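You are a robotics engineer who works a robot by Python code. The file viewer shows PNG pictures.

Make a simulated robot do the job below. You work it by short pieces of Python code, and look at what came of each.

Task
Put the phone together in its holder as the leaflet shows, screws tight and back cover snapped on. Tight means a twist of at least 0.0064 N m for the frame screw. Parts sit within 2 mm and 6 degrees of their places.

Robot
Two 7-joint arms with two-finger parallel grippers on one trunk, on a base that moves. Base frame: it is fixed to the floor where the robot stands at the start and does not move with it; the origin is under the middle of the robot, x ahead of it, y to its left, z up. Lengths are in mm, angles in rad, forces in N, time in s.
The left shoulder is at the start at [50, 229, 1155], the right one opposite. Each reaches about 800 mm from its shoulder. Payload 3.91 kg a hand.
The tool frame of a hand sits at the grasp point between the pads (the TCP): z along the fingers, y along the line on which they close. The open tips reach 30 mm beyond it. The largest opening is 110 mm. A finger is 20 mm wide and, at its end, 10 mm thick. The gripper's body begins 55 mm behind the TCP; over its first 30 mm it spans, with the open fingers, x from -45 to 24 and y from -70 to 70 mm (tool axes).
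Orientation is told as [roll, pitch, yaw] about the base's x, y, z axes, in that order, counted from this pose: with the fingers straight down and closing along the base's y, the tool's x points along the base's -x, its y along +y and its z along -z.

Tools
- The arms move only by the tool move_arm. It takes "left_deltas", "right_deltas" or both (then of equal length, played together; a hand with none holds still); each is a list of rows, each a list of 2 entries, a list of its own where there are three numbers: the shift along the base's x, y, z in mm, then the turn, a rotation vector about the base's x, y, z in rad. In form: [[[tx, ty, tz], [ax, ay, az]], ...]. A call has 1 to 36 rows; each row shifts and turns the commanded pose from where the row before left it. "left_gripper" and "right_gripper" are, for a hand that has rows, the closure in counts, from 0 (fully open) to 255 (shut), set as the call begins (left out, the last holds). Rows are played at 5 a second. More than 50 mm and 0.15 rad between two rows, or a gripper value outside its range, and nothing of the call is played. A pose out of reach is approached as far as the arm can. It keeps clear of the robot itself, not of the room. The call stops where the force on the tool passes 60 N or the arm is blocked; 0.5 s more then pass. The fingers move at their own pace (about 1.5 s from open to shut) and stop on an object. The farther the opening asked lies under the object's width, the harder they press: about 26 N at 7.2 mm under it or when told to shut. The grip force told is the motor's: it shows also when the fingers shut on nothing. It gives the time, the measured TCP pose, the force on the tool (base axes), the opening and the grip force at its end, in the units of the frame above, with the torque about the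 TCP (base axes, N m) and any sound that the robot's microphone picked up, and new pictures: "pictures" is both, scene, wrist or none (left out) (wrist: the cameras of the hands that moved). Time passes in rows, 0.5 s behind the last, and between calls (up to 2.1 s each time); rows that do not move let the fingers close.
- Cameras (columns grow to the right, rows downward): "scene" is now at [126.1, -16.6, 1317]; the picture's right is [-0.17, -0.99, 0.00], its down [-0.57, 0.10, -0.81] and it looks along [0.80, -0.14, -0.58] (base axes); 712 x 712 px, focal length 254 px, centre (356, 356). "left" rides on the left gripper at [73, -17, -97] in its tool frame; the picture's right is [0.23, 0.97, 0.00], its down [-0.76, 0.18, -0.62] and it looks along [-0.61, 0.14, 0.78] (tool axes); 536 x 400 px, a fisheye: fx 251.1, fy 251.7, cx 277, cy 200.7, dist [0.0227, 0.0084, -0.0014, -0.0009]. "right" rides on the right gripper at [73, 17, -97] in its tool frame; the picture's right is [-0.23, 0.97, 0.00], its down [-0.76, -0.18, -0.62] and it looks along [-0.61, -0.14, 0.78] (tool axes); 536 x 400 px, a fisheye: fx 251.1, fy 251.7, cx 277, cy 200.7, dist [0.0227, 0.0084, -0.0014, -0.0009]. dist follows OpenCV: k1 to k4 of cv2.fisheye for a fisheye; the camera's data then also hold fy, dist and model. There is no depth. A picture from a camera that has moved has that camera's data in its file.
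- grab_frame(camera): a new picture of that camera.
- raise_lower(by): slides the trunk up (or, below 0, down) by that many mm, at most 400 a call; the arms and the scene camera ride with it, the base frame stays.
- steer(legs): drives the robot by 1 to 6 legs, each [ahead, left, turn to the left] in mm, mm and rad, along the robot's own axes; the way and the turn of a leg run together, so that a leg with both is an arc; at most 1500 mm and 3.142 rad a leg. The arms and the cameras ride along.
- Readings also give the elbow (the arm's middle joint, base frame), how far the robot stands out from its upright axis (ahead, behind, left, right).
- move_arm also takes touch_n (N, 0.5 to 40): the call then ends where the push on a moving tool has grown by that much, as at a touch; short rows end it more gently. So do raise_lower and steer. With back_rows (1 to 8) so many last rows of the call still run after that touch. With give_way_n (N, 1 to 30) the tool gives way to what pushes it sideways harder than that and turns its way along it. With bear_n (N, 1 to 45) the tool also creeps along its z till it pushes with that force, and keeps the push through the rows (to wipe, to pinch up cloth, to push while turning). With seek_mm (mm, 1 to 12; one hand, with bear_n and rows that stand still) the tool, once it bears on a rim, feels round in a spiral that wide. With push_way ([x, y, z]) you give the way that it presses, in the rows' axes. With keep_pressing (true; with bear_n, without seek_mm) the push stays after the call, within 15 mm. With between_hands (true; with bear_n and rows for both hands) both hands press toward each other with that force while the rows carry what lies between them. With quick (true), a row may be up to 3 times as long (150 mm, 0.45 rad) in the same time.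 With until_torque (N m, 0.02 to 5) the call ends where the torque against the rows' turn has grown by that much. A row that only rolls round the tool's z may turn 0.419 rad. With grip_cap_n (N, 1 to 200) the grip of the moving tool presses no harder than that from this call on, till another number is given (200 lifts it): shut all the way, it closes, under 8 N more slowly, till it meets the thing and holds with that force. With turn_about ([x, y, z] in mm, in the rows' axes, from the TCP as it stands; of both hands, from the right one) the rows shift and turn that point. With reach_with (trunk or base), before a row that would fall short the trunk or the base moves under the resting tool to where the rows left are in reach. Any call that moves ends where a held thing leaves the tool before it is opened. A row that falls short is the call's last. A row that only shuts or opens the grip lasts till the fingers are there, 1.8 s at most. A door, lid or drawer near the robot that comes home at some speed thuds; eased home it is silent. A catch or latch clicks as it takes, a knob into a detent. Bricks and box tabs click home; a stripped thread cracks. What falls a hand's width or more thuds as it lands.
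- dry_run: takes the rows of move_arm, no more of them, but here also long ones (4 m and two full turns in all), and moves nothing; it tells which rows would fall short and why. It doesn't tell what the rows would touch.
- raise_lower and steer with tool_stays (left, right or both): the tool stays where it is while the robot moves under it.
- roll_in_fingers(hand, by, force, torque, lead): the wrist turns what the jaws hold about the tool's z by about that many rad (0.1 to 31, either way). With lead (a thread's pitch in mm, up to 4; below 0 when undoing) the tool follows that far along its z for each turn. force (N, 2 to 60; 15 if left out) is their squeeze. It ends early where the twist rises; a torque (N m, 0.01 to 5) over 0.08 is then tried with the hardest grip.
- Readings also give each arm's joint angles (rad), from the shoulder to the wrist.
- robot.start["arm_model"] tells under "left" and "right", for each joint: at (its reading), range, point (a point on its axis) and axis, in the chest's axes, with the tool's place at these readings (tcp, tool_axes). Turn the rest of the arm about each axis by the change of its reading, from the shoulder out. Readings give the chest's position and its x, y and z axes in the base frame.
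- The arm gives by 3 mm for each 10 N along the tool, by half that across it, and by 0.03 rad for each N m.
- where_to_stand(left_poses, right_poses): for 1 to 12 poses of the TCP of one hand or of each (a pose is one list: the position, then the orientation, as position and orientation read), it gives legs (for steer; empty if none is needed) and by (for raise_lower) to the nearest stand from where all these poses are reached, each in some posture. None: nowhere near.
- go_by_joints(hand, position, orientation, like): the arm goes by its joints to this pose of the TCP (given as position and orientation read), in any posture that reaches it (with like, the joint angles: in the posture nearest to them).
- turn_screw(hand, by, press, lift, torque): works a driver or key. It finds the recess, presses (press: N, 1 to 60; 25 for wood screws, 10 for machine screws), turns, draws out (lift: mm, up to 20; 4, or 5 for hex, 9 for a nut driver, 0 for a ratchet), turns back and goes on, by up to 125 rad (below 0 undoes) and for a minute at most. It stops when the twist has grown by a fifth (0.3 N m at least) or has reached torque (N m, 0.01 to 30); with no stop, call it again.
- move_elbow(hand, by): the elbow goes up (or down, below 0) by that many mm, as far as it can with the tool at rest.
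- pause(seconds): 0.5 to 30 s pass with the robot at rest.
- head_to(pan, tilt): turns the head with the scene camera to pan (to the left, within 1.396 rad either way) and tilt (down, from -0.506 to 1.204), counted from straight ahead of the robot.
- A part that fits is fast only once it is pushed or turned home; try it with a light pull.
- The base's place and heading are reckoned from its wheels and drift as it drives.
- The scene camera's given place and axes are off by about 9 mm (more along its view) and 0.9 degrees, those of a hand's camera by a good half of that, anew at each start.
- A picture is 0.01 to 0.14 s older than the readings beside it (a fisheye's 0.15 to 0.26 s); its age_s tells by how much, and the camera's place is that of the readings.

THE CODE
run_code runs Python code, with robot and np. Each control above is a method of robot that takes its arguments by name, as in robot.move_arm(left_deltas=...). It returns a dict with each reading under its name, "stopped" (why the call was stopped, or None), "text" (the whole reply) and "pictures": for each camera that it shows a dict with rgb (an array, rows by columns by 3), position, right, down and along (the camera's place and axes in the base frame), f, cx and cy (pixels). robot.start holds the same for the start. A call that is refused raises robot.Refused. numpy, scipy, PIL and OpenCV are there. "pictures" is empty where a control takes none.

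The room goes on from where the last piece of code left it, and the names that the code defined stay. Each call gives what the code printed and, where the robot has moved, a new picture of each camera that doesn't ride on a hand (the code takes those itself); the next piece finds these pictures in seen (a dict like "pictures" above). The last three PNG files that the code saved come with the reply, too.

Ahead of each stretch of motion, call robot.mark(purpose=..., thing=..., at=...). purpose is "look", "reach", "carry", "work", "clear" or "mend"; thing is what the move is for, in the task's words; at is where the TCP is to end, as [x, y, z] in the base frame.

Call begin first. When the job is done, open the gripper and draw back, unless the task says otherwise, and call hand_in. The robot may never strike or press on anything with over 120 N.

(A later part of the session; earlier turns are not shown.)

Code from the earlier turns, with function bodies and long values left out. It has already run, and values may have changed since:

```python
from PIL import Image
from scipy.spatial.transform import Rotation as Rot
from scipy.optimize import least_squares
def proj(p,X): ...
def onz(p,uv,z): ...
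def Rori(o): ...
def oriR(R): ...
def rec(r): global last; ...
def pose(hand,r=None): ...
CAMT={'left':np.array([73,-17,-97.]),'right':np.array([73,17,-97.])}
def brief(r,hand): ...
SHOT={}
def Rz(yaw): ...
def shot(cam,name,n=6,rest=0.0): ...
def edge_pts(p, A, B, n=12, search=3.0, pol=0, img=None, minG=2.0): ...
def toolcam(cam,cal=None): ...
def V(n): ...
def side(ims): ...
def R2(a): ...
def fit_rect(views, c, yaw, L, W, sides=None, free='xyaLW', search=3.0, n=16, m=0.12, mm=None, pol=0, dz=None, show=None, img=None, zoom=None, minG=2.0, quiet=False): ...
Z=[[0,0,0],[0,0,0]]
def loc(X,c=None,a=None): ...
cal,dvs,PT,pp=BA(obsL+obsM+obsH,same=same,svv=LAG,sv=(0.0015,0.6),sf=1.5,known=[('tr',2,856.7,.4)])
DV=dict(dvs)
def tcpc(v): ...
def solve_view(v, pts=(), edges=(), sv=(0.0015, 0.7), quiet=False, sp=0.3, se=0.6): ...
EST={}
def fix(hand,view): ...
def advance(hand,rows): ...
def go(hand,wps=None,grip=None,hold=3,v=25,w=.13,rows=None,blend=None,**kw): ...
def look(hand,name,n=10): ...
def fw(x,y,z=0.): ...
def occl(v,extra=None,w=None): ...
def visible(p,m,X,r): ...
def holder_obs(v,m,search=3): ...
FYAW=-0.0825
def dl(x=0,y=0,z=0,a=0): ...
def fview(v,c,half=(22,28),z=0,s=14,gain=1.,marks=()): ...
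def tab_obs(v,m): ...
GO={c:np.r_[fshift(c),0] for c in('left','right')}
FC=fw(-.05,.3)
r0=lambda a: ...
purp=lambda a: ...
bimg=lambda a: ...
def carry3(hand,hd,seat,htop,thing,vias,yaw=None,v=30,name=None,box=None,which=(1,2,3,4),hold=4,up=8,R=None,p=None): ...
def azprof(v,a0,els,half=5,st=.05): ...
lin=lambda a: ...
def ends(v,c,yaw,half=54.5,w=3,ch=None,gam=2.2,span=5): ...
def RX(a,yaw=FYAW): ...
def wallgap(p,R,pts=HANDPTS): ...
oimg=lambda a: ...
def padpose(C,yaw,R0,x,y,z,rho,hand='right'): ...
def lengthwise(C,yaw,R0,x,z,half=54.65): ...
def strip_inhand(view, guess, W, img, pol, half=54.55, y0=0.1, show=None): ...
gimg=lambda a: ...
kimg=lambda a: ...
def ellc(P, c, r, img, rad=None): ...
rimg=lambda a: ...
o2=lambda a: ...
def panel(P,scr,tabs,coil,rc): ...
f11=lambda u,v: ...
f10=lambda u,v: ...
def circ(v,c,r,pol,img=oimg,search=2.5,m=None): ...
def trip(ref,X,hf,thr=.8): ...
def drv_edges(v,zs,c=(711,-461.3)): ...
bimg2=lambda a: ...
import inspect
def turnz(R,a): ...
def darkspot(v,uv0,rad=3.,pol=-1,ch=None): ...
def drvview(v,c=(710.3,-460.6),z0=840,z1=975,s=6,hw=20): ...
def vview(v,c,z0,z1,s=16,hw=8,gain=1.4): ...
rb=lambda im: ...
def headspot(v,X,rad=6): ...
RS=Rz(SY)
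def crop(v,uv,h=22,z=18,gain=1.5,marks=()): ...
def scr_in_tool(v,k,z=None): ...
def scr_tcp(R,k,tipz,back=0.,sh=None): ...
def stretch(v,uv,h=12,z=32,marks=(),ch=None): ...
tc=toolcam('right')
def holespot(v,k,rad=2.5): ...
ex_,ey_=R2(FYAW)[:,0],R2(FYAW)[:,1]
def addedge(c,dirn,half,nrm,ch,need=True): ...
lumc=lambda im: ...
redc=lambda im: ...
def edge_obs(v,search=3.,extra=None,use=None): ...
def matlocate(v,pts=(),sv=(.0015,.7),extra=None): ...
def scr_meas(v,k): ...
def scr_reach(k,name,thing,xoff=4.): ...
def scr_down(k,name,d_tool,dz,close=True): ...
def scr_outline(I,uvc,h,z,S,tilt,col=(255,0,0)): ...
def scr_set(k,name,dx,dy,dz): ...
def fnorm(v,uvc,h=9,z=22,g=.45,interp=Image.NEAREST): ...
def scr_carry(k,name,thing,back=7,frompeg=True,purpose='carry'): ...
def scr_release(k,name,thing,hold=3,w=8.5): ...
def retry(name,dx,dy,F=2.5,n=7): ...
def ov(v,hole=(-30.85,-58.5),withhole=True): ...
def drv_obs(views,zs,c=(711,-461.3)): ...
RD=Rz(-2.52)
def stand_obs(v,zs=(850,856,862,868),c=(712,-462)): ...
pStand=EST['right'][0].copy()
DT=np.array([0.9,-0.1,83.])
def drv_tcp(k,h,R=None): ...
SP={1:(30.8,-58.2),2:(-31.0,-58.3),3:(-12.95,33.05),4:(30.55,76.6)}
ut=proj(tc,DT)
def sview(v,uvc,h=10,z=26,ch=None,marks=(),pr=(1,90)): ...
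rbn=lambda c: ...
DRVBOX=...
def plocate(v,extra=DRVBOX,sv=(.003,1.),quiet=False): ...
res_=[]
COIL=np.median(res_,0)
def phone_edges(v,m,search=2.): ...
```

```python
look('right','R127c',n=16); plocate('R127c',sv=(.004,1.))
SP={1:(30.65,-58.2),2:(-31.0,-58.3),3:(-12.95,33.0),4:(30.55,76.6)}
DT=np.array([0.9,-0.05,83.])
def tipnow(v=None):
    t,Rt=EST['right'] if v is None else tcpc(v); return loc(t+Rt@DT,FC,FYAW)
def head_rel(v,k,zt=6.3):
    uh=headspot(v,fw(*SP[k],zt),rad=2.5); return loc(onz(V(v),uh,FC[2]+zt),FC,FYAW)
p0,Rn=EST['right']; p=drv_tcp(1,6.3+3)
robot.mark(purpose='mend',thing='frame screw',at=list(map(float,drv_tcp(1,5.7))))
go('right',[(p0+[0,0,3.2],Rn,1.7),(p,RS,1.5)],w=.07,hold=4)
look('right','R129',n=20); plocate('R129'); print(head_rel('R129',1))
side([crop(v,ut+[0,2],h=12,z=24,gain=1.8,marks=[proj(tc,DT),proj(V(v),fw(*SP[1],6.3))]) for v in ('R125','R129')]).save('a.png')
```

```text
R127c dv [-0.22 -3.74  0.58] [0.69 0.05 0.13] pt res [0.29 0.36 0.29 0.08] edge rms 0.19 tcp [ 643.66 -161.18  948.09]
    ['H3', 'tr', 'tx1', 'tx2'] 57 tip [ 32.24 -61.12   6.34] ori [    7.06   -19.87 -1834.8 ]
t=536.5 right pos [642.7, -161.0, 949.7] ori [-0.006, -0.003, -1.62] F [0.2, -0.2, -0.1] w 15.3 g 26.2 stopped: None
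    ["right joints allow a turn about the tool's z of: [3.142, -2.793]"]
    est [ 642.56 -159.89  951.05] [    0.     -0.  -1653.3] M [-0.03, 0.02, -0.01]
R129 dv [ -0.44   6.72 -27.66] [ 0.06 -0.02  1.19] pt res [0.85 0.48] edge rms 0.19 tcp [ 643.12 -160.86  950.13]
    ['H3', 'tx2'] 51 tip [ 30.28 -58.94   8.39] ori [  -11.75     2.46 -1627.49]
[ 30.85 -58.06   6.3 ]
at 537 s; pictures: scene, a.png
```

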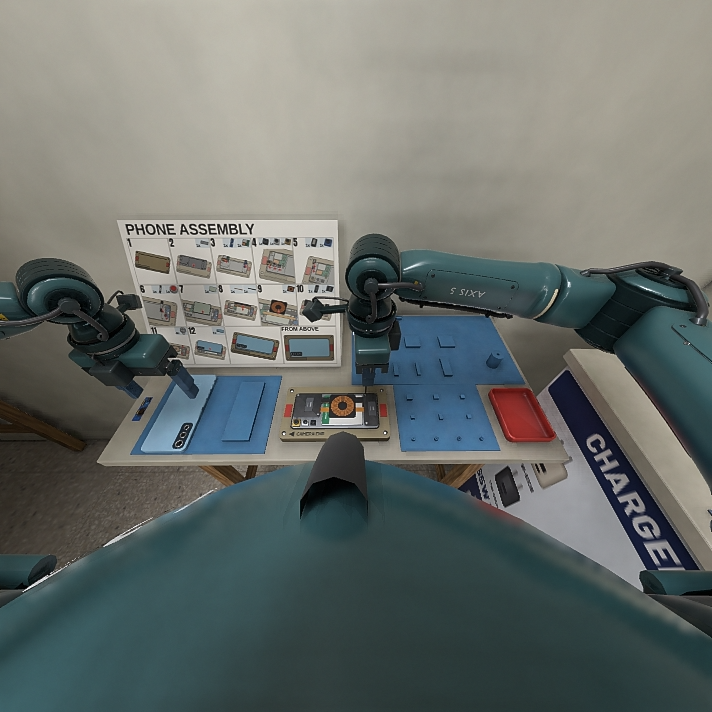

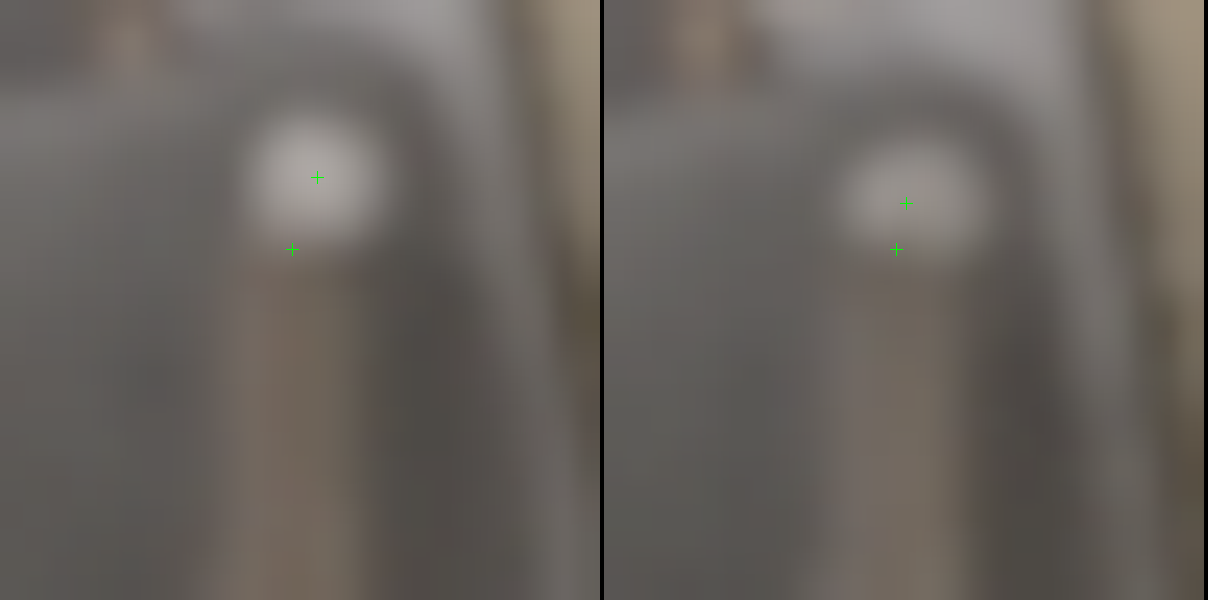

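```python
def tiprows(wps,n=1):
    # wps: list of (tip local xyz, R, nrows)
    p,R=EST['right']; rows=[]; T0=p+R@DT
    for T,Q,m_ in wps:
        T=fw(*T); Q=R if Q is None else Q; rv=Rot.from_matrix(Q@R.T).as_rotvec(); Ra=R
        for i in range(1,m_+1):
            Ri=Rot.from_rotvec(rv*i/m_).as_matrix()@Ra; pi_=T0+(T-T0)*i/m_-Ri@DT
            rows.append([list(map(float,pi_-p)),list(map(float,rv/m_))]); p=pi_
        R=Q; T0=T
    return rows
EST['right'][1]=Rori([-0.009,0.0,-1.625])
EST['right'][0]=fw(30.3,-58.85,8.45)-EST['right'][1]@DT
Rk=Rz(-1.625)
r=go('right',rows=tiprows([((30.75,-58.15,8.0),Rk,2),((30.75,-58.15,4.4),Rk,9)]),hold=1,touch_n=2.5)
look('right','R130',n=20); plocate('R130')
side([crop(v,ut+[0,2],h=12,z=24,gain=1.8,marks=[proj(tc,DT),proj(V(v),fw(*SP[1],6.3))]) for v in ('R129','R130')]).save('a.png')
```

```text
t=539.1 right pos [642.6, -158.9, 946.4] ori [0.004, -0.004, -1.622] F [0.4, 0.4, -0.2] w 15.3 g 26.1 stopped: stopped in row 10 (right hand): the force on the tool changed by as much as was asked; the commanded pose now lies on the row's line, as far along as the tool got
    ["right joints allow a turn about the tool's z of: [3.142, -2.793]", "stopped in row 10 (right hand): the force on the tool changed by as much as was asked; the commanded pose now lies on the row's line, as far along as the tool got"]
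    est [ 642.69 -159.85  946.4 ] [    0.     0. -1625.] M [0.04, 0.0, -0.02]
R130 dv [ 0.19  0.91 -1.37] [-0.05 -0.09 -1.18] pt res [0.42 0.1 ] edge rms 0.17 tcp [ 642.98 -159.08  947.25]
    ['H3', 'tx2'] 51 tip [ 30.97 -57.34   5.5 ] ori [   -0.1      0.22 -1623.36]
at 539 s; pictures: scene, a.png
```

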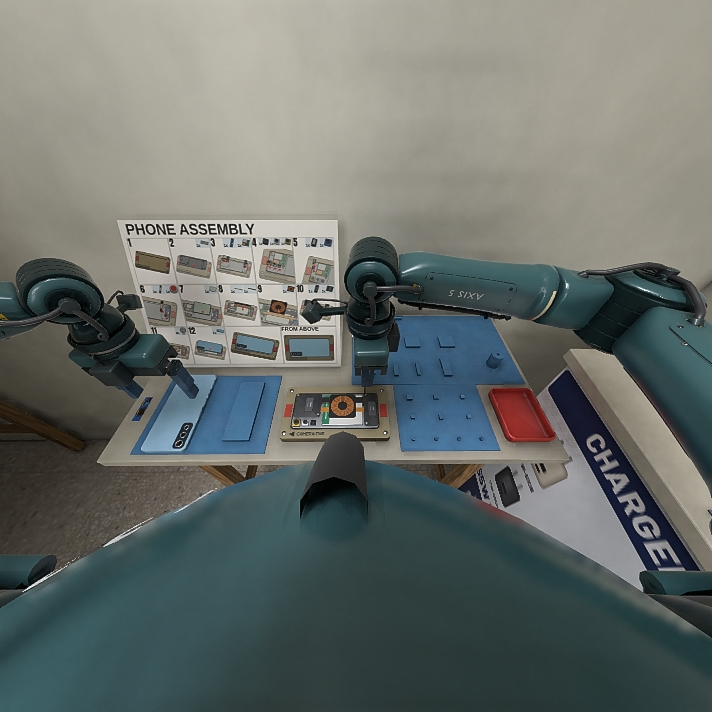

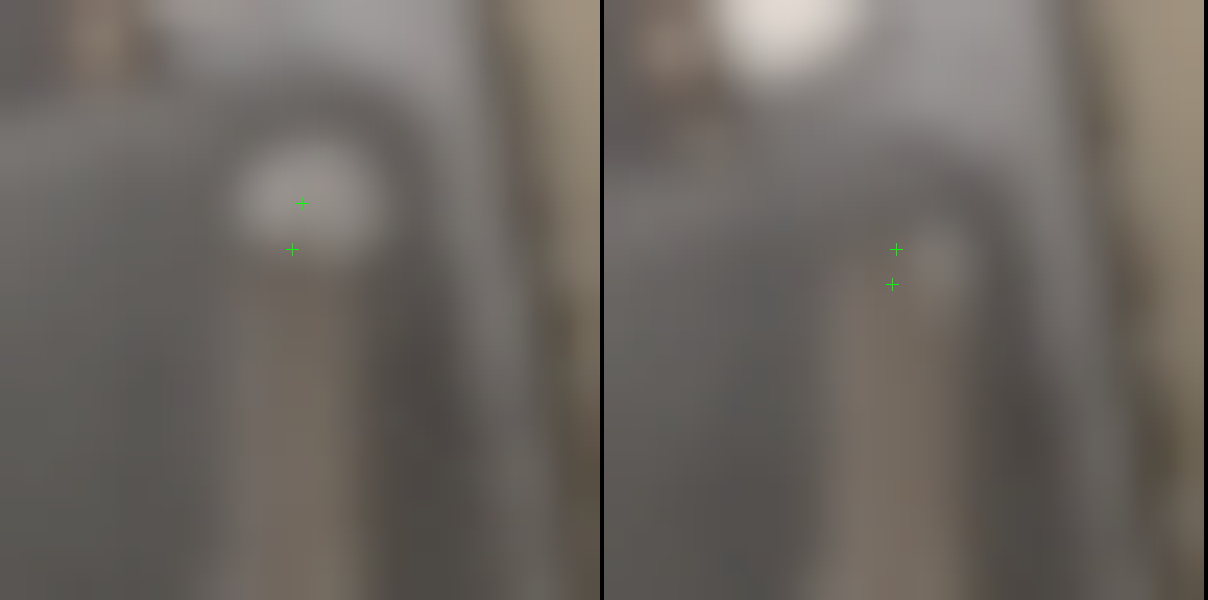

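```python
rowsA=[];rhs=[];rowsB=[];rhsB=[]; seenp=set()
for v in SHOT:
    p=SHOT[v]
    if p['cam']!='right' or v not in DV or 'tcp_read' not in p or not np.any(DV[v]) or v in('R127','R127b','R127c','R129'): continue
    key=tuple(np.round(p['tcp_read'],0))
    if key in seenp: continue
    seenp.add(key); t,Rt=tcpc(v); d_=(p['tcp_read']-t)[:2]; dx_=(t[:2]-[620,-200])/200
    for j in (0,1):
        rowsA.append(np.r_[Rt[j,:2],np.eye(2)[j],np.kron(np.eye(2)[j],dx_)]); rhs.append(d_[j])
    d3=(p['tcp_read']+p['R_read']@[0,0,83]-t-Rt@[0,0,83])[:2]
    rhsB+=list(d3)
A_=np.array(rowsA)
for b_ in (np.array(rhs),np.array(rhsB)):
    x_,*_=np.linalg.lstsq(A_,b_,rcond=None); s2=np.std(A_@x_-b_); print(len(b_)//2,np.round(x_,2),'sd',round(s2,2),'se',np.round(s2*np.sqrt(np.diag(np.linalg.inv(A_.T@A_)))[:2],2))
```

```text
110 [-0.71 -0.18  0.03  0.17  0.14  0.3  -0.24 -0.01] sd 0.61 se [0.07 0.07]
110 [-0.67 -0.11 -0.02  0.17  0.17  0.32 -0.19  0.01] sd 0.61 se [0.07 0.07]
at 539 s; pictures: none, as the robot has not moved
```

```python
e_=np.array([-0.7,-0.17,0.])
EST['right'][0]=EST['right'][0]+EST['right'][1]@e_; pStand=pStand+RD@e_
CAMT['right']=CAMT['right']-e_; DT=DT-e_; DRVBOX=DRVBOX-e_; GO['right']=np.zeros(3); tc=toolcam('right'); print(DT,proj(tc,DT),ut,tipnow())
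Rn=EST['right'][1]
for kw in (dict(right_deltas=[[[0,0,0],[0,0,-.4]]]*3,turn_about=list(map(float,Rn@DT))),dict(right_deltas=tiprows([(tipnow(),Rz(-1.625-1.2),3)]))):
    try: print(robot.dry_run(**kw)['text'])
    except Exception as ex: print('refused',ex)
```

```text
[ 1.6   0.12 83.  ] [277.7  124.89] [277.64 124.9 ] [ 30.97 -57.34   5.5 ]
every row is in reach
every row is in reach
at 539 s; pictures: scene
```

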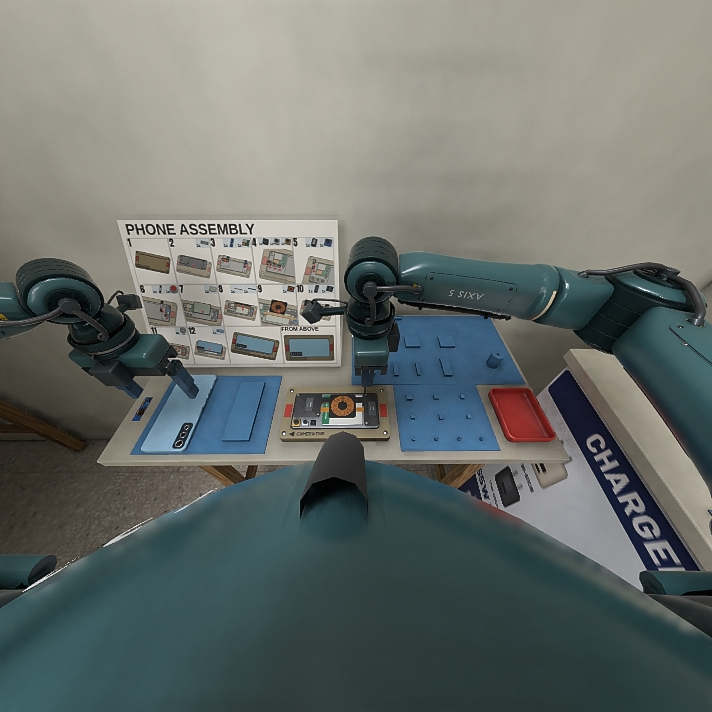

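```python
robot.mark(purpose='work',thing='frame screw',at=list(map(float,drv_tcp(1,5.))))
EST['right'][1]=Rz(-1.624); EST['right'][0]=fw(30.85,-57.65,5.5)-EST['right'][1]@DT
rows=tiprows([((30.75,-58.15,5.5),None,2),((30.75,-58.15,5.5),Rz(-1.624-1.75),12)])
r=go('right',rows=rows,hold=3,bear_n=4,until_torque=0.02,blend=0)
print(r['text'].split('head pan')[1])
EST['right'][0][2]=last['right_position'][2]
look('right','R131',n=20); plocate('R131')
side([crop(v,ut+[0,2],h=12,z=24,gain=1.8,marks=[proj(tc,DT),proj(V(v),fw(*SP[1],6.3))]) for v in ('R130','R131')]).save('a.png')
```

```text
t=542.7 right pos [641.7, -158.9, 946.6] ori [0.002, 0.002, 2.907] F [-0.1, -0.7, 3.3] w 15.3 g 25.6 stopped: None
    ["right joints allow a turn about the tool's z of: [1.396, -4.538]"]
    est [ 641.16 -158.46  947.25] [   0.      0.   2909.19] M [0.0, 0.01, 0.01]
, tilt: [0.0, 0.85]
R131 dv [-0.09  1.2  -0.44] [-0.25  0.32 -0.82] pt res [0.04 0.27 0.09 0.09 0.21 0.3  0.26 0.11 0.26 0.52 0.1  0.13 0.1 ] edge rms 0.44 tcp [ 641.44 -158.48  947.44]
    ['H1', 'H2', 'H3', 'H4', 'tr', 'tx1', 'Tl1', 'Tl3', 'Tl2', 'Tl4', 'Tr1', 'Tr3', 'Tr4'] 55 tip [ 31.   -58.19   5.69] ori [   0.63   -0.24 2910.27]
at 543 s; pictures: scene, a.png
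```

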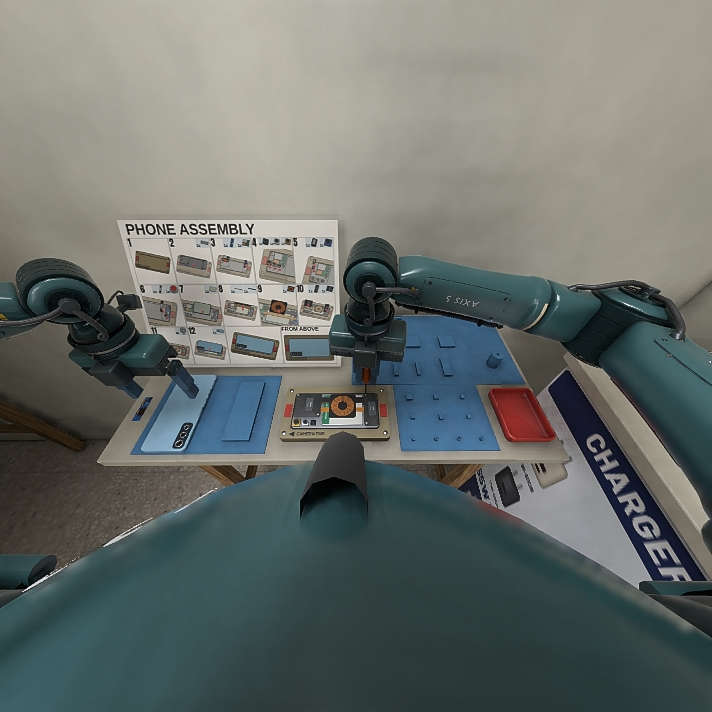

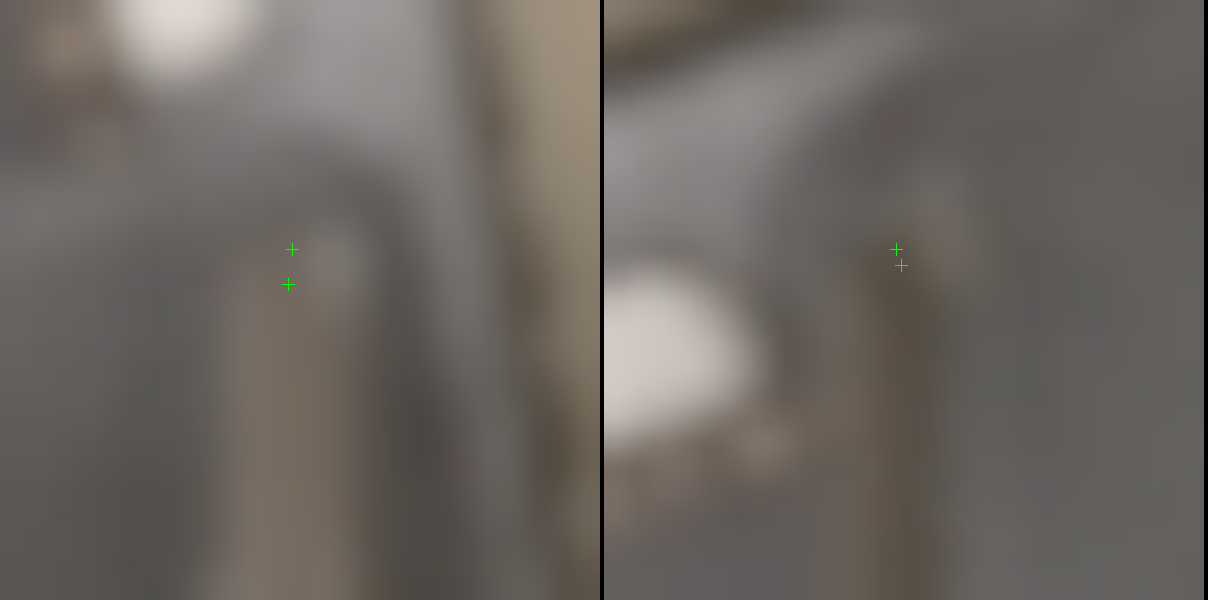

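```python
def headtri(k,views,z0=6.3):
    X=fw(*SP[k],z0); ob_=[]
    for v in views:
        p=V(v); u=proj(p,X)
        if not(10<u[0]<526 and 10<u[1]<390) or occl(v,DRVBOX if int(v[1:4])>=124 else None)[int(u[1]),int(u[0])]==0: continue
        q,m_=darkspot(v,u,rad=2.5,pol=1); ob_.append((v,q))
    rr=least_squares(lambda X:np.concatenate([proj(V(v),X)-q for v,q in ob_]),X,loss='soft_l1',f_scale=.3)
    print(k,loc(rr.x,FC,FYAW),[(v,round(float(n_),2)) for (v,q),n_ in zip(ob_,np.linalg.norm(rr.fun.reshape(-1,2),axis=1))]); return loc(rr.x,FC,FYAW)
for v in ['R116','R117','R118','R119','R120','R121','R122']:
    E0=list(EST['right']); plocate(v,extra=None,quiet=True,sv=(.0015,.7)); EST['right']=E0
headtri(1,['R113','R116','R117','R118','R119','R121','R122','R125'])
headtri(2,['R122','R125','R127c','R129','R130','R131'])
headtri(3,['R108','R111','R113','R125','R127c','R129','R130','R131'])
headtri(4,['R99','R103','R104','R106','R107','R108','R131'])
Image.fromarray(V('R131')['rgb']).resize((1072,800),Image.BICUBIC).save('a.png')
```

```text
1 [ 31.2  -59.33   3.83] [('R113', 0.61), ('R116', 0.25), ('R117', 0.93), ('R118', 0.89), ('R119', 0.9), ('R121', 1.47), ('R122', 0.52)]
2 [-32.45 -59.74   2.43] [('R122', 0.1), ('R125', 0.17), ('R127c', 0.3), ('R129', 0.09), ('R130', 0.03)]
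3 [-13.1   33.1    4.79] [('R108', 1.23), ('R111', 0.85), ('R113', 0.72), ('R125', 0.16), ('R127c', 0.37), ('R129', 0.58), ('R130', 0.15), ('R131', 3.16)]
4 [30.16 76.92  8.82] [('R99', 1.9), ('R103', 2.18), ('R104', 2.37), ('R106', 1.55), ('R107', 2.26), ('R108', 1.87), ('R131', 0.79)]
at 543 s; pictures: a.png
```

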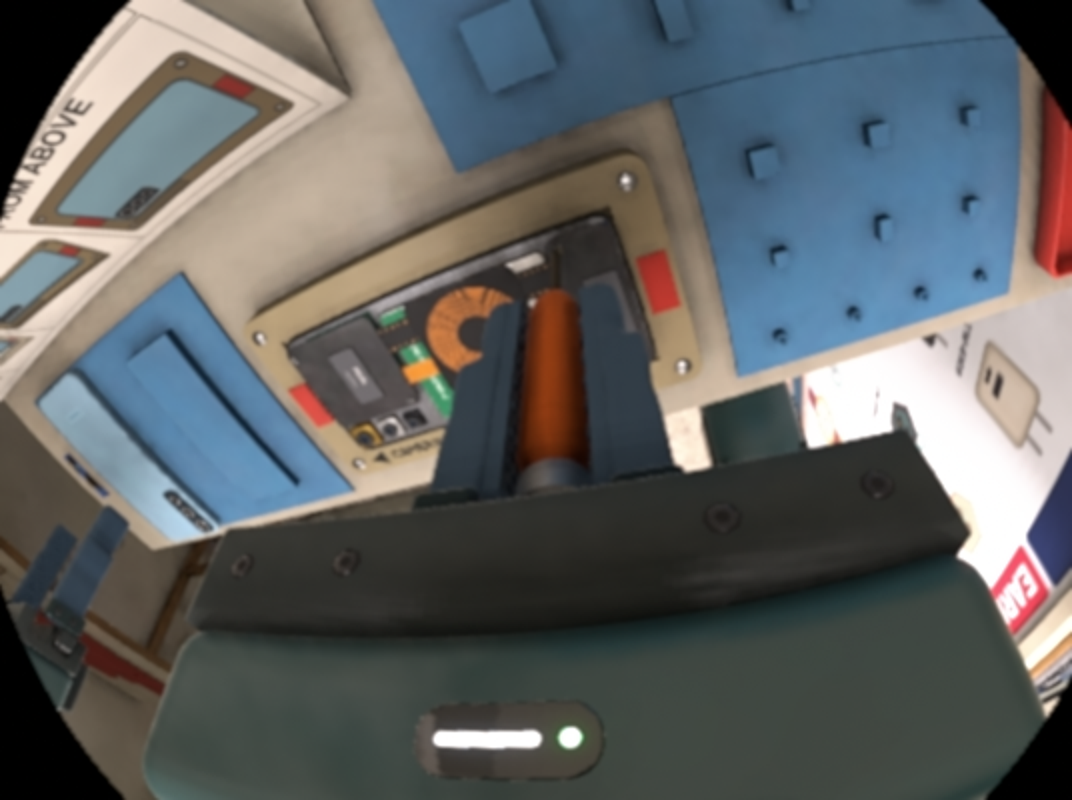

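```python
yaw=oriR(EST['right'][1])[2]; l=tipnow(); 
EST['right'][1]=Rz(yaw); EST['right'][0]=fw(30.85,-58.2,l[2])-EST['right'][1]@DT
rows=tiprows([((30.85,-58.2,l[2]),Rz(yaw-.75),5),((30.85-1.3,-58.2,l[2]),Rz(yaw-1.2),3)])
r=go('right',rows=rows,hold=6,bear_n=4,until_torque=0.02,blend=0)
print([x_ for x_ in r['text'].split('\n') if 'mean' in x_]); print('F local',np.array(r.get('right_mean force',r['right_force']))@R2(FYAW))
EST['right'][0][2]=last['right_position'][2]+.7
look('right','R132',n=20); plocate('R132')
side([crop(v,ut+[0,2],h=12,z=24,gain=1.8,marks=[proj(tc,DT),proj(V(v),fw(*SP[1],6.3))]) for v in ('R131','R132')]).save('a.png')
```

```text
t=545.7 right pos [642.3, -157.3, 946.6] ori [-0.005, 0.003, 1.703] F [2.2, -0.1, 3.3] w 15.3 g 26.0 stopped: None
    ["right joints allow a turn about the tool's z of: [0.175, -5.76]"]
    est [ 641.39 -157.3   947.44] [   0.      0.   1710.27] M [0.01, -0.22, -0.03]
['left_mean force: [-0.02, -0.16, -0.04]', 'right_mean force: [1.75, 0.27, 3.18]']
F local [1.72 0.41 3.18]
R132 dv [ 0.24 -2.85  0.36] [-0.61 -0.45  1.26] pt res [0.08 0.16 0.28 0.09 0.1  0.11 0.22] edge rms 0.30 tcp [ 642.38 -156.98  946.01]
    ['H2', 'H3', 'tx2', 'Tr1', 'Tr2', 'Tr3', 'Tr4'] 28 tip [ 30.68 -57.82   4.26] ori [  -1.9     0.69 1708.22]
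at 546 s; pictures: scene, a.png
```

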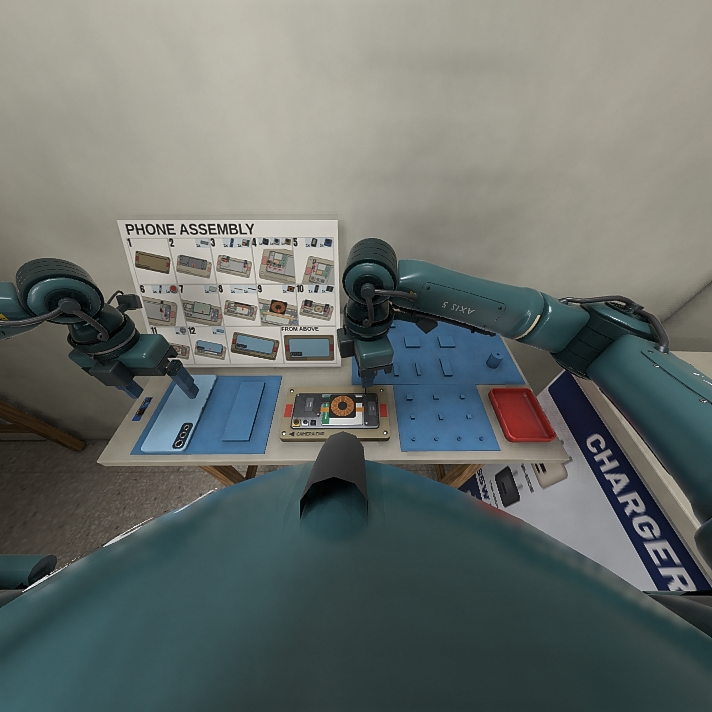

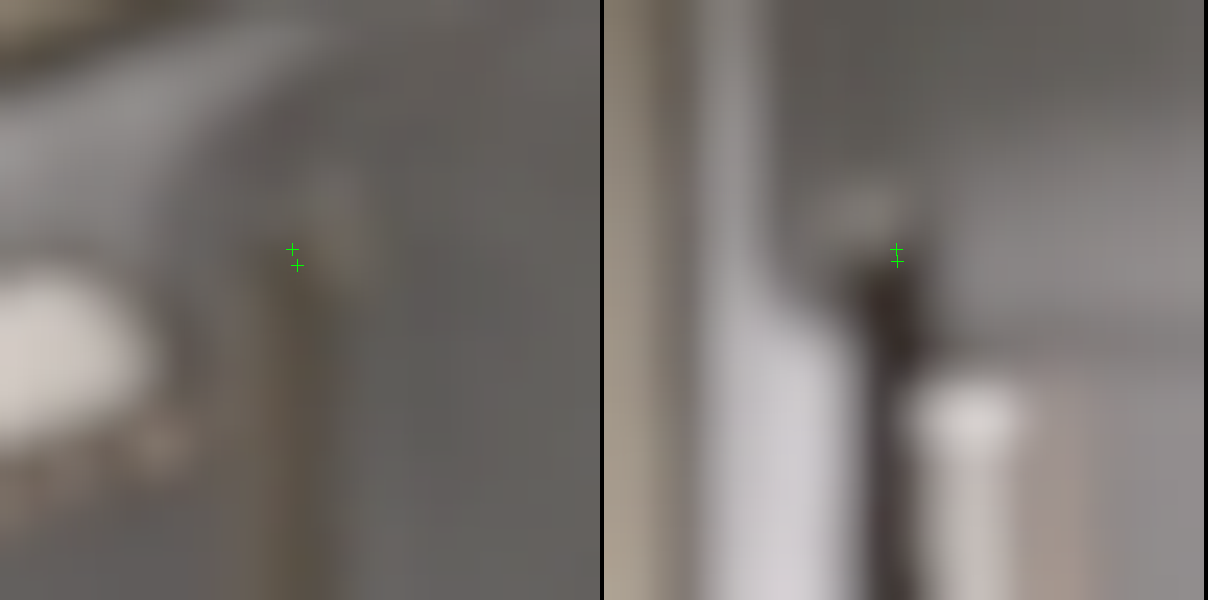

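```python
r=go('right',rows=[Z]*8,hold=0,bear_n=1,blend=0)
print([x_ for x_ in r['text'].split('\n') if 'right_mean' in x_])
r=rec(robot.pause(seconds=1.0)); print('F local',np.array(r['right_mean force'])@R2(FYAW),r['right_position'])
look('right','R133',n=20); plocate('R133')
side([crop(v,ut+[0,2],h=12,z=24,gain=1.8,marks=[proj(tc,DT)]) for v in ('R132','R133')]).save('a.png')
```

```text
t=547.5 right pos [642.3, -157.4, 946.6] ori [-0.005, 0.001, 1.705] F [2.2, 0.7, 0.5] w 15.3 g 25.4 stopped: None
    ["right joints allow a turn about the tool's z of: [0.175, -5.76]"]
    est [ 642.38 -156.98  946.01] [  -1.9     0.69 1708.22] M [-0.01, -0.18, 0.01]
['right_mean force: [2.47, -0.08, 1.13]']
F local [2.58 0.29 0.49] [642.2, -157.4, 946.6]
R133 dv [ 0.24  0.14 -0.44] [ 0.09 -0.12  0.2 ] pt res [0.17 0.06 0.33 0.19 0.16 0.24 0.13] edge rms 0.28 tcp [ 642.28 -156.96  945.76]
    ['H2', 'H3', 'tx2', 'Tr1', 'Tr2', 'Tr3', 'Tr4'] 28 tip [ 30.59 -57.83   4.02] ori [  -2.01    0.96 1708.65]
at 549 s; pictures: scene, a.png
```

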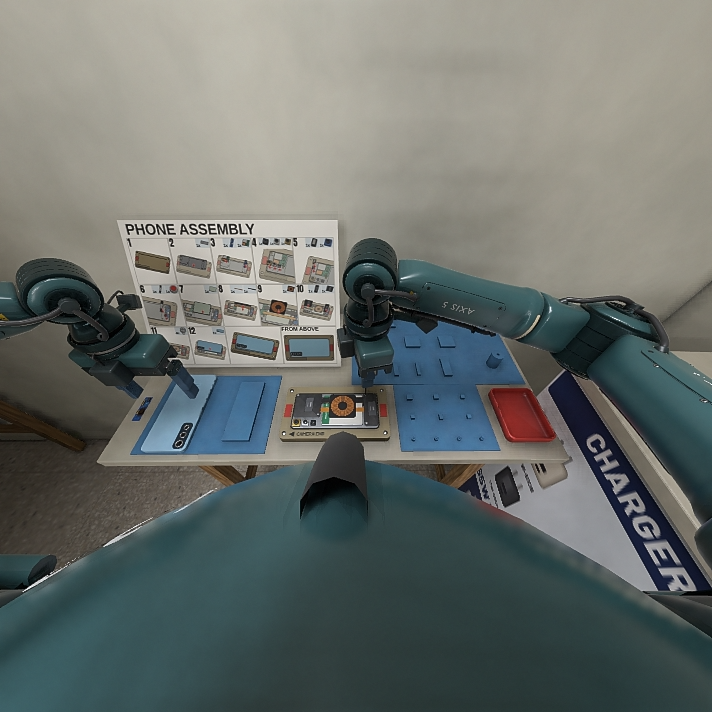

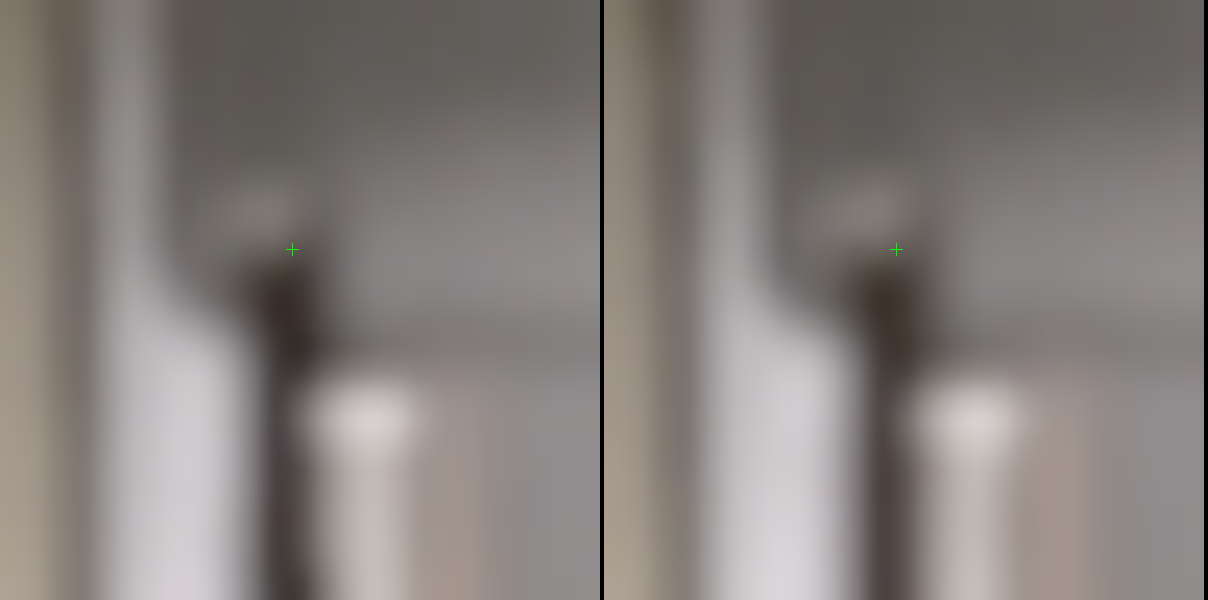

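```python
def unwrap(y): return (y-1.45)%(2*np.pi)+1.45-2*np.pi
def back(k,tipxy,ztop,by=4.96,first=None,name=None):
    # lift out, roll back in the air, come down to just above the head
    R=EST['right'][1]; l=tipnow(); y0=unwrap(oriR(R)[2]); Rn=Rz(y0)
    a0=(l[0],l[1]) if first is None else first
    rows=tiprows([((a0[0],a0[1],l[2]+1.0),Rn,1),((a0[0],a0[1],ztop+2.2),Rn,1)])
    n=int(np.ceil(by/.415)); rows+=[[[0,0,0],[0,0,by/n]]]*n
    E0=[EST['right'][0].copy(),EST['right'][1].copy()]; advance('right',rows)
    rows+=tiprows([((tipxy[0],tipxy[1],ztop+1.2),None,1),((tipxy[0],tipxy[1],ztop+.7),None,1)]); EST['right']=E0
    go('right',rows=rows,hold=3,blend=0)
    if name:
        pri=tipnow(); look('right',name,n=12); plocate(name,quiet=True); print('   prior',pri,'seen',tipnow()); return pri,tipnow()
def stroke(k,tipxy,by=4.96,F=4,wob=.35,name=None,step=.148):
    l=tipnow(); y0=unwrap(oriR(EST['right'][1])[2]); n=int(np.ceil(by/step)); wps=[((tipxy[0],tipxy[1],l[2]-.8),Rz(y0),2)]
    for i in range(1,n+1):
        a_=i*1.15; w_=wob if i<n-1 else 0
        wps.append(((tipxy[0]+w_*np.cos(a_),tipxy[1]+w_*np.sin(a_),l[2]-.8),Rz(y0-by*i/n),1))
    rows=tiprows(wps); assert len(rows)<=36
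    r=rec(robot.move_arm(right_deltas=rows,bear_n=F,until_torque=0.02)); brief(r,'right'); print('   M',r['right_moment'])
    pm,Rm=pose('right'); Rn=Rz(oriR(Rm)[2]); EST['right']=[fw(tipxy[0],tipxy[1],pm[2]-83+.5-FC[2])-Rn@DT,Rn]
    if name: look('right',name,n=12); plocate(name,quiet=True,sv=(.005,1.)); print('   seen',tipnow(),'yaw',unwrap(oriR(EST['right'][1])[2]))
    return r
# commanded tip is 1.3 mm to the near side of the screw just now
EST['right'][1]=Rz(1.708); EST['right'][0]=fw(29.5,-58.1,4.6)-EST['right'][1]@DT
pri,seen=back(1,(30.75,-58.15),5.9,first=(30.75,-58.15),name='R134')
crop('R134',ut+[0,2],h=12,z=24,gain=1.8,marks=[proj(tc,DT),proj(V('R134'),fw(*SP[1],6.))]).save('a.png')
```

```text
t=552.4 right pos [644.4, -159.0, 947.6] ori [0.003, 0.0, 0.385] F [-0.2, -0.3, -1.1] w 15.3 g 26.2 stopped: None
    ["right joints allow a turn about the tool's z of: [5.236, -0.873]"]
    est [ 644.22 -158.46  948.35] [  0.     0.   384.81] M [0.02, 0.02, 0.01]
   prior [ 30.75 -58.15   6.6 ] seen [ 30.67 -58.43   6.53]
at 552 s; pictures: scene, a.png
```

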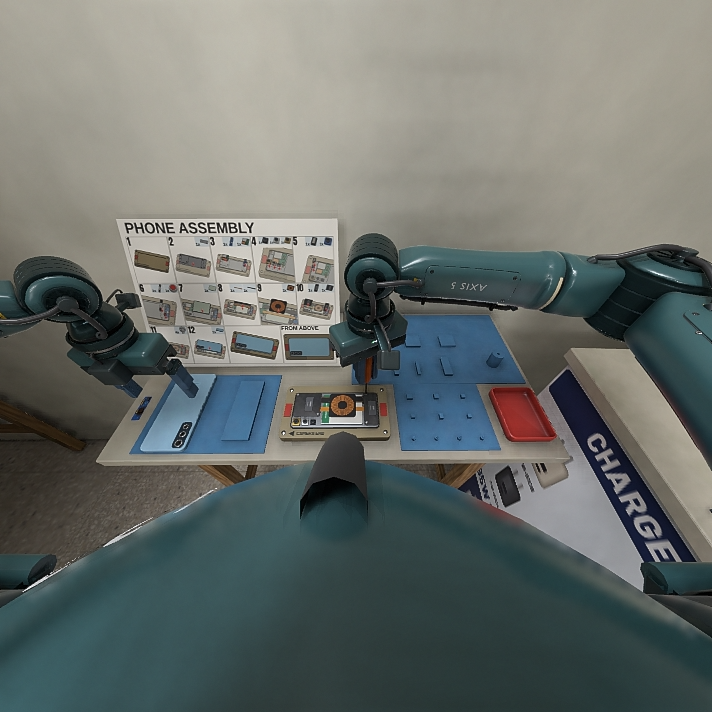

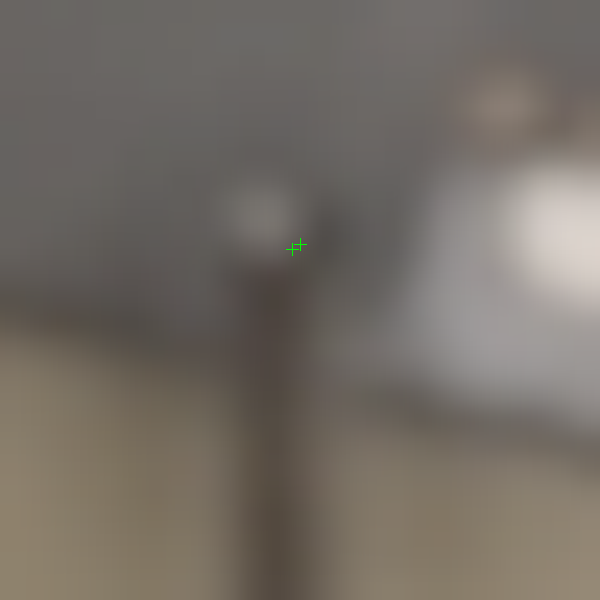

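```python
def setmean(pri,seen,k=.5):
    m=pri+k*(seen-pri); y0=oriR(EST['right'][1])[2]; EST['right']=[fw(*m)-Rz(y0)@DT,Rz(y0)]
setmean(pri,seen)
r=stroke(1,(30.75,-58.15),name='R135')
side([crop(v,ut+[0,2],h=12,z=24,gain=1.8,marks=[proj(tc,DT)]) for v in ('R133','R135')]).save('a.png')
```

```text
Traceback (most recent call last):
  File "code280", line 4, in <module>
    setmean(pri,seen)
    ~~~~~~~^^^^^^^^^^
  File "code280", line 3, in setmean
    m=pri+k*(seen-pri); y0=oriR(EST['right'][1])[2]; EST['right']=[fw(*m)-Rz(y0)@DT,Rz(y0)]
             ~~~~^~~~
TypeError: unsupported operand type(s) for -: 'dict' and 'float'
at 552 s; pictures: none, as the robot has not moved
```

```python
setmean(pri,tipnow())
r=stroke(1,(30.75,-58.15),name='R135')
side([crop(v,ut+[0,2],h=12,z=24,gain=1.8,marks=[proj(tc,DT)]) for v in ('R133','R135')]).save('a.png')
```

```text
t=560.1 right pos [642.7, -157.6, 947.2] ori [-0.003, 0.001, 1.701] F [-0.6, 0.2, 2.8] w 15.3 g 25.8 stopped: None
    ["right joints allow a turn about the tool's z of: [0.175, -5.76]"]
   M [0.0, 0.01, 0.01]
   seen [ 30.85 -58.14   5.02] yaw -4.5725943410287755
at 560 s; pictures: scene, a.png
```

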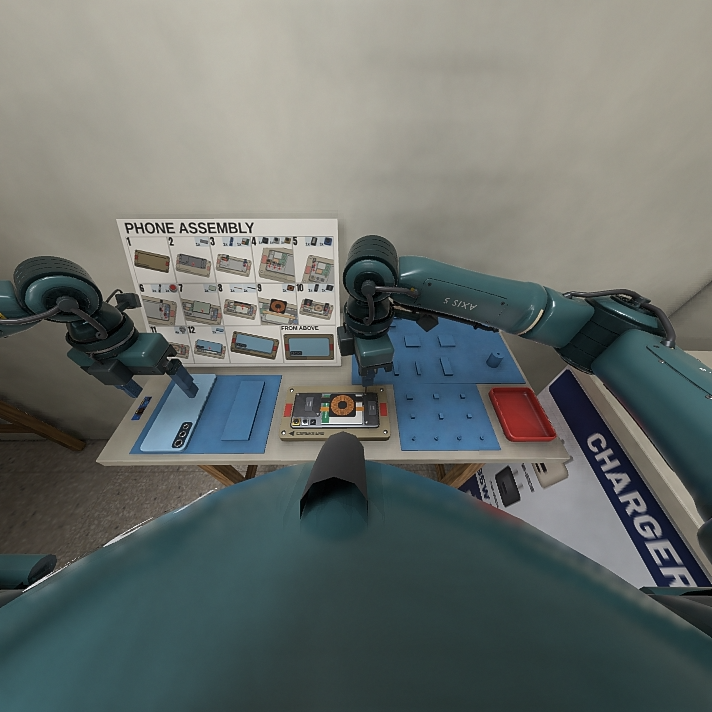

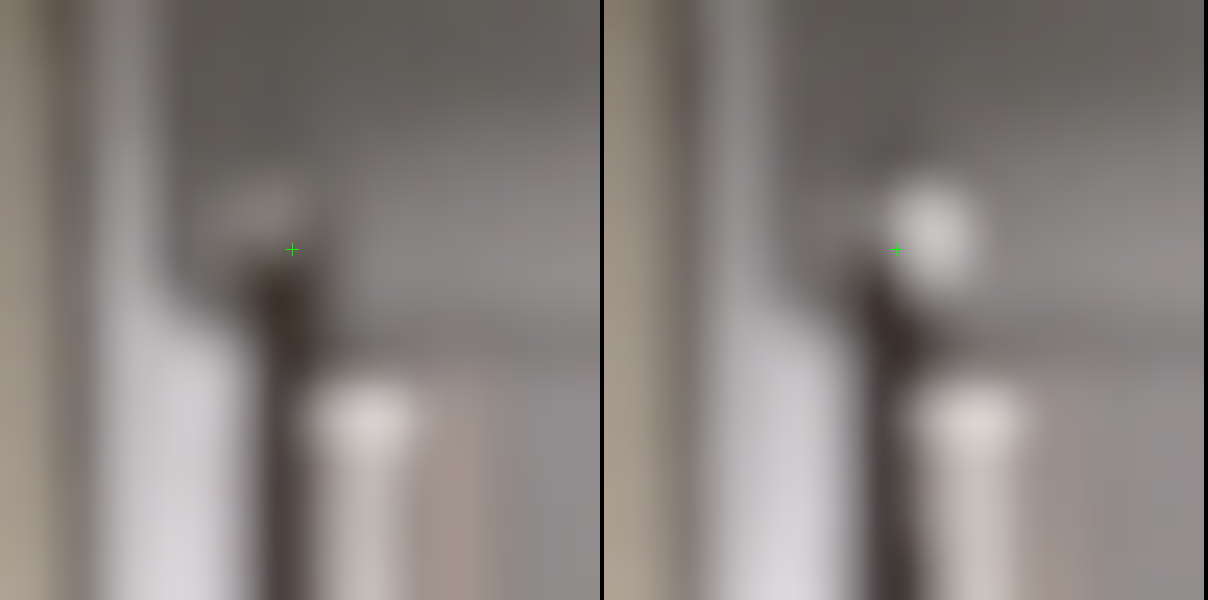

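```python
E0=[EST['right'][0].copy(),EST['right'][1].copy()]
look('right','R135',n=30)
for v in ['R130','R131','R132','R133','R134','R135']:
    plocate(v,quiet=True,sv=(.004,4.)); t,Rt=tcpc(v); D_=DT+(e_ if v=='R130' else 0); print(v,loc(t+Rt@D_,FC,FYAW),oriR(Rt)*1000,'read z',SHOT[v]['read']['right_position'][2]-83-FC[2])
shot('scene','S136',n=40); p=V('S136'); t,Rt=tcpc('R135')
q=[proj(p,t+Rt@(DT*[1,1,0]+[0,0,z_])) for z_ in (55,83)]+[proj(p,fw(*SP[1],6.3))]
side([crop('S136',q[1]-[0,4],h=12,z=30,gain=1.6,marks=q),crop('S126',proj(V('S126'),fw(*SP[1],6.3))-[0,4],h=12,z=30,gain=1.6,marks=[proj(V('S126'),fw(*SP[1],6.3))])]).save('a.png')
side([fview(v,(30,-58),half=(8,8),z=5.5,s=30,gain=1.8,marks=[(30.7,-58.15,3.5,3.5)]) for v in ('R130','R133','R135')]).save('b.png')
```

```text
R130 [ 31.05 -57.25   5.75] [    0.27    -0.53 -1622.27] read z 4.649999999999977
R131 [ 31.04 -58.17   5.76] [   1.13   -0.16 2910.6 ] read z 4.850000000000023
R132 [ 30.65 -57.76   3.9 ] [  -0.59    0.59 1708.16] read z 4.850000000000023
R133 [ 30.58 -57.82   3.97] [  -2.11    0.97 1708.59] read z 4.850000000000023
R134 [ 30.62 -58.43   6.59] [ -3.44  -4.83 384.79] read z 5.850000000000023
R135 [ 30.85 -58.09   4.89] [  -3.92    1.58 1711.8 ] read z 5.4500000000000455
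at 560 s; pictures: a.png, b.png
```

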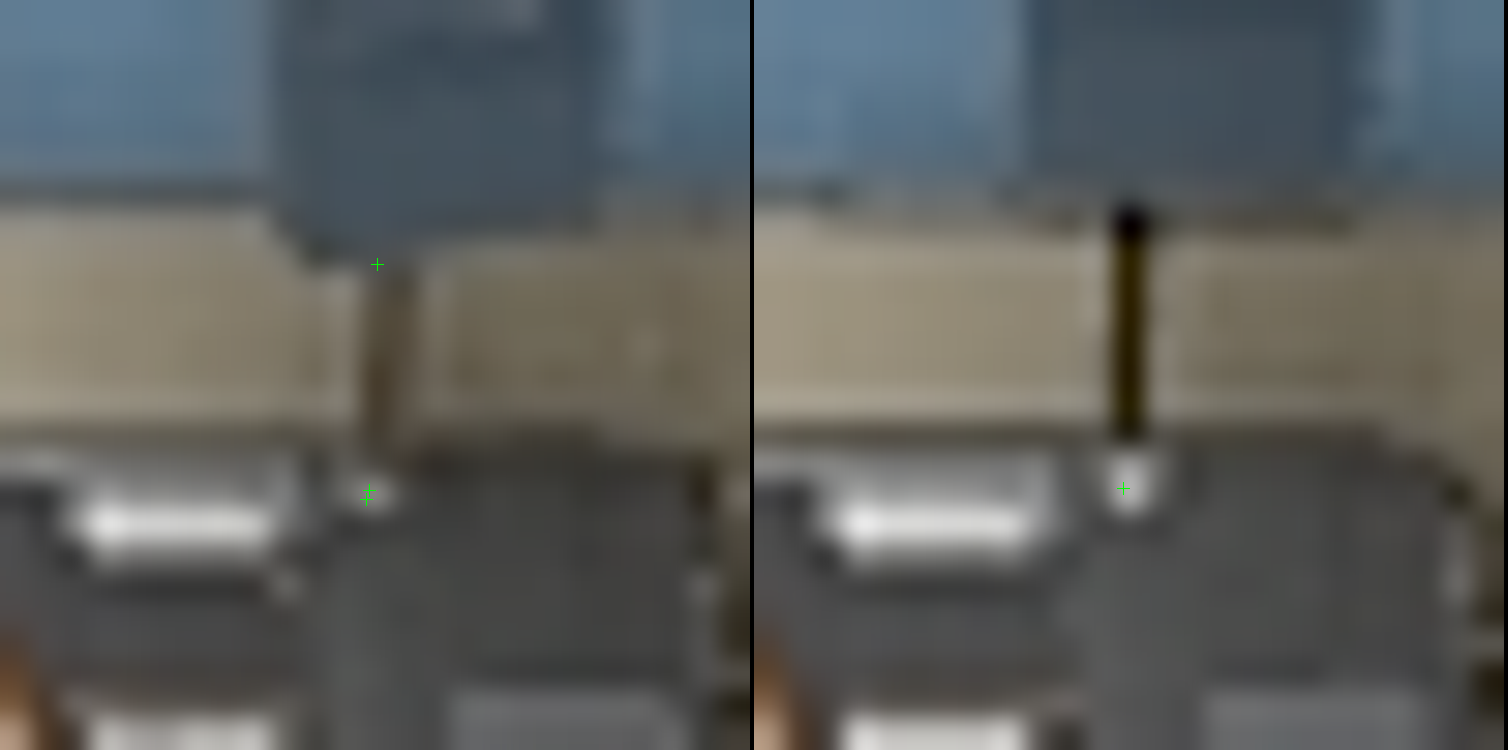

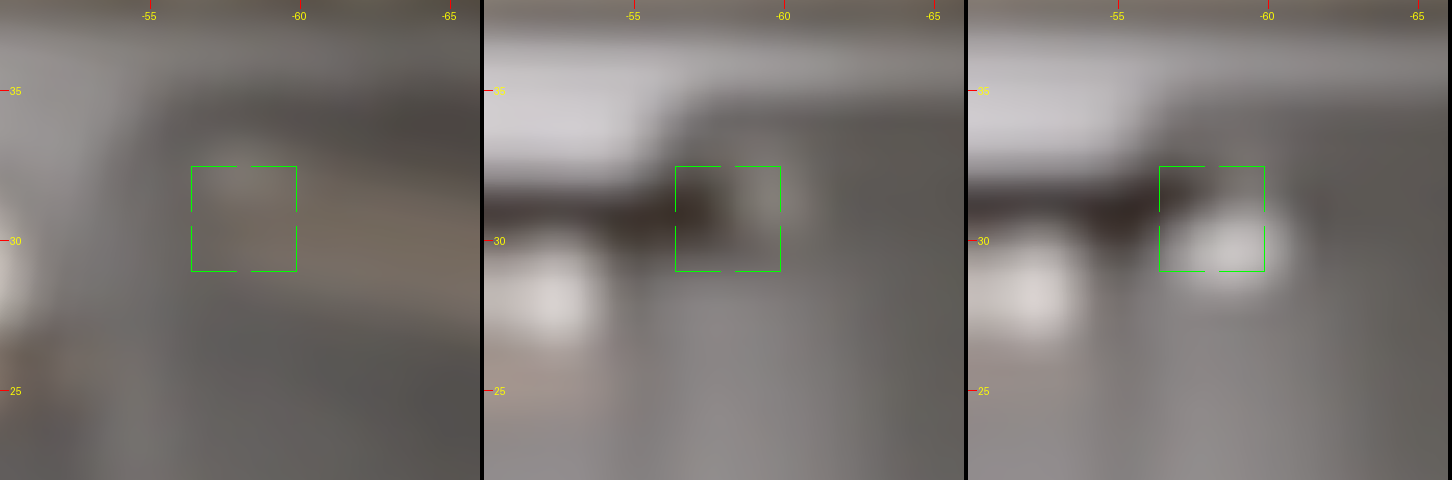

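```python
EST['right']=E0
r=go('right',rows=[Z,Z,dl(-.4,0),dl(-.4,0),dl(-.4,0)],hold=4,bear_n=1.2,blend=0)
print('F local',np.array(r['right_mean force'])@R2(FYAW))
look('right','R137',n=20); plocate('R137',quiet=True,sv=(.004,4.)); print(tipnow())
side([fview(v,(30,-58),half=(8,8),z=5.5,s=30,gain=1.8,marks=[(30.7,-58.15,3.5,3.5)]) for v in ('R133','R135','R137')]).save('b.png')
```

```text
t=562.1 right pos [640.7, -156.6, 945.5] ori [-0.001, -0.001, 1.705] F [-0.1, -0.6, 0.7] w 15.3 g 26.2 stopped: None
    ["right joints allow a turn about the tool's z of: [0.175, -5.76]"]
    est [ 641.15 -157.15  946.77] [  -3.9     1.75 1710.59] M [-0.01, 0.02, -0.01]
F local [ 0.45 -0.24  1.32]
[ 29.25 -58.07   4.91]
at 562 s; pictures: scene, b.png
```

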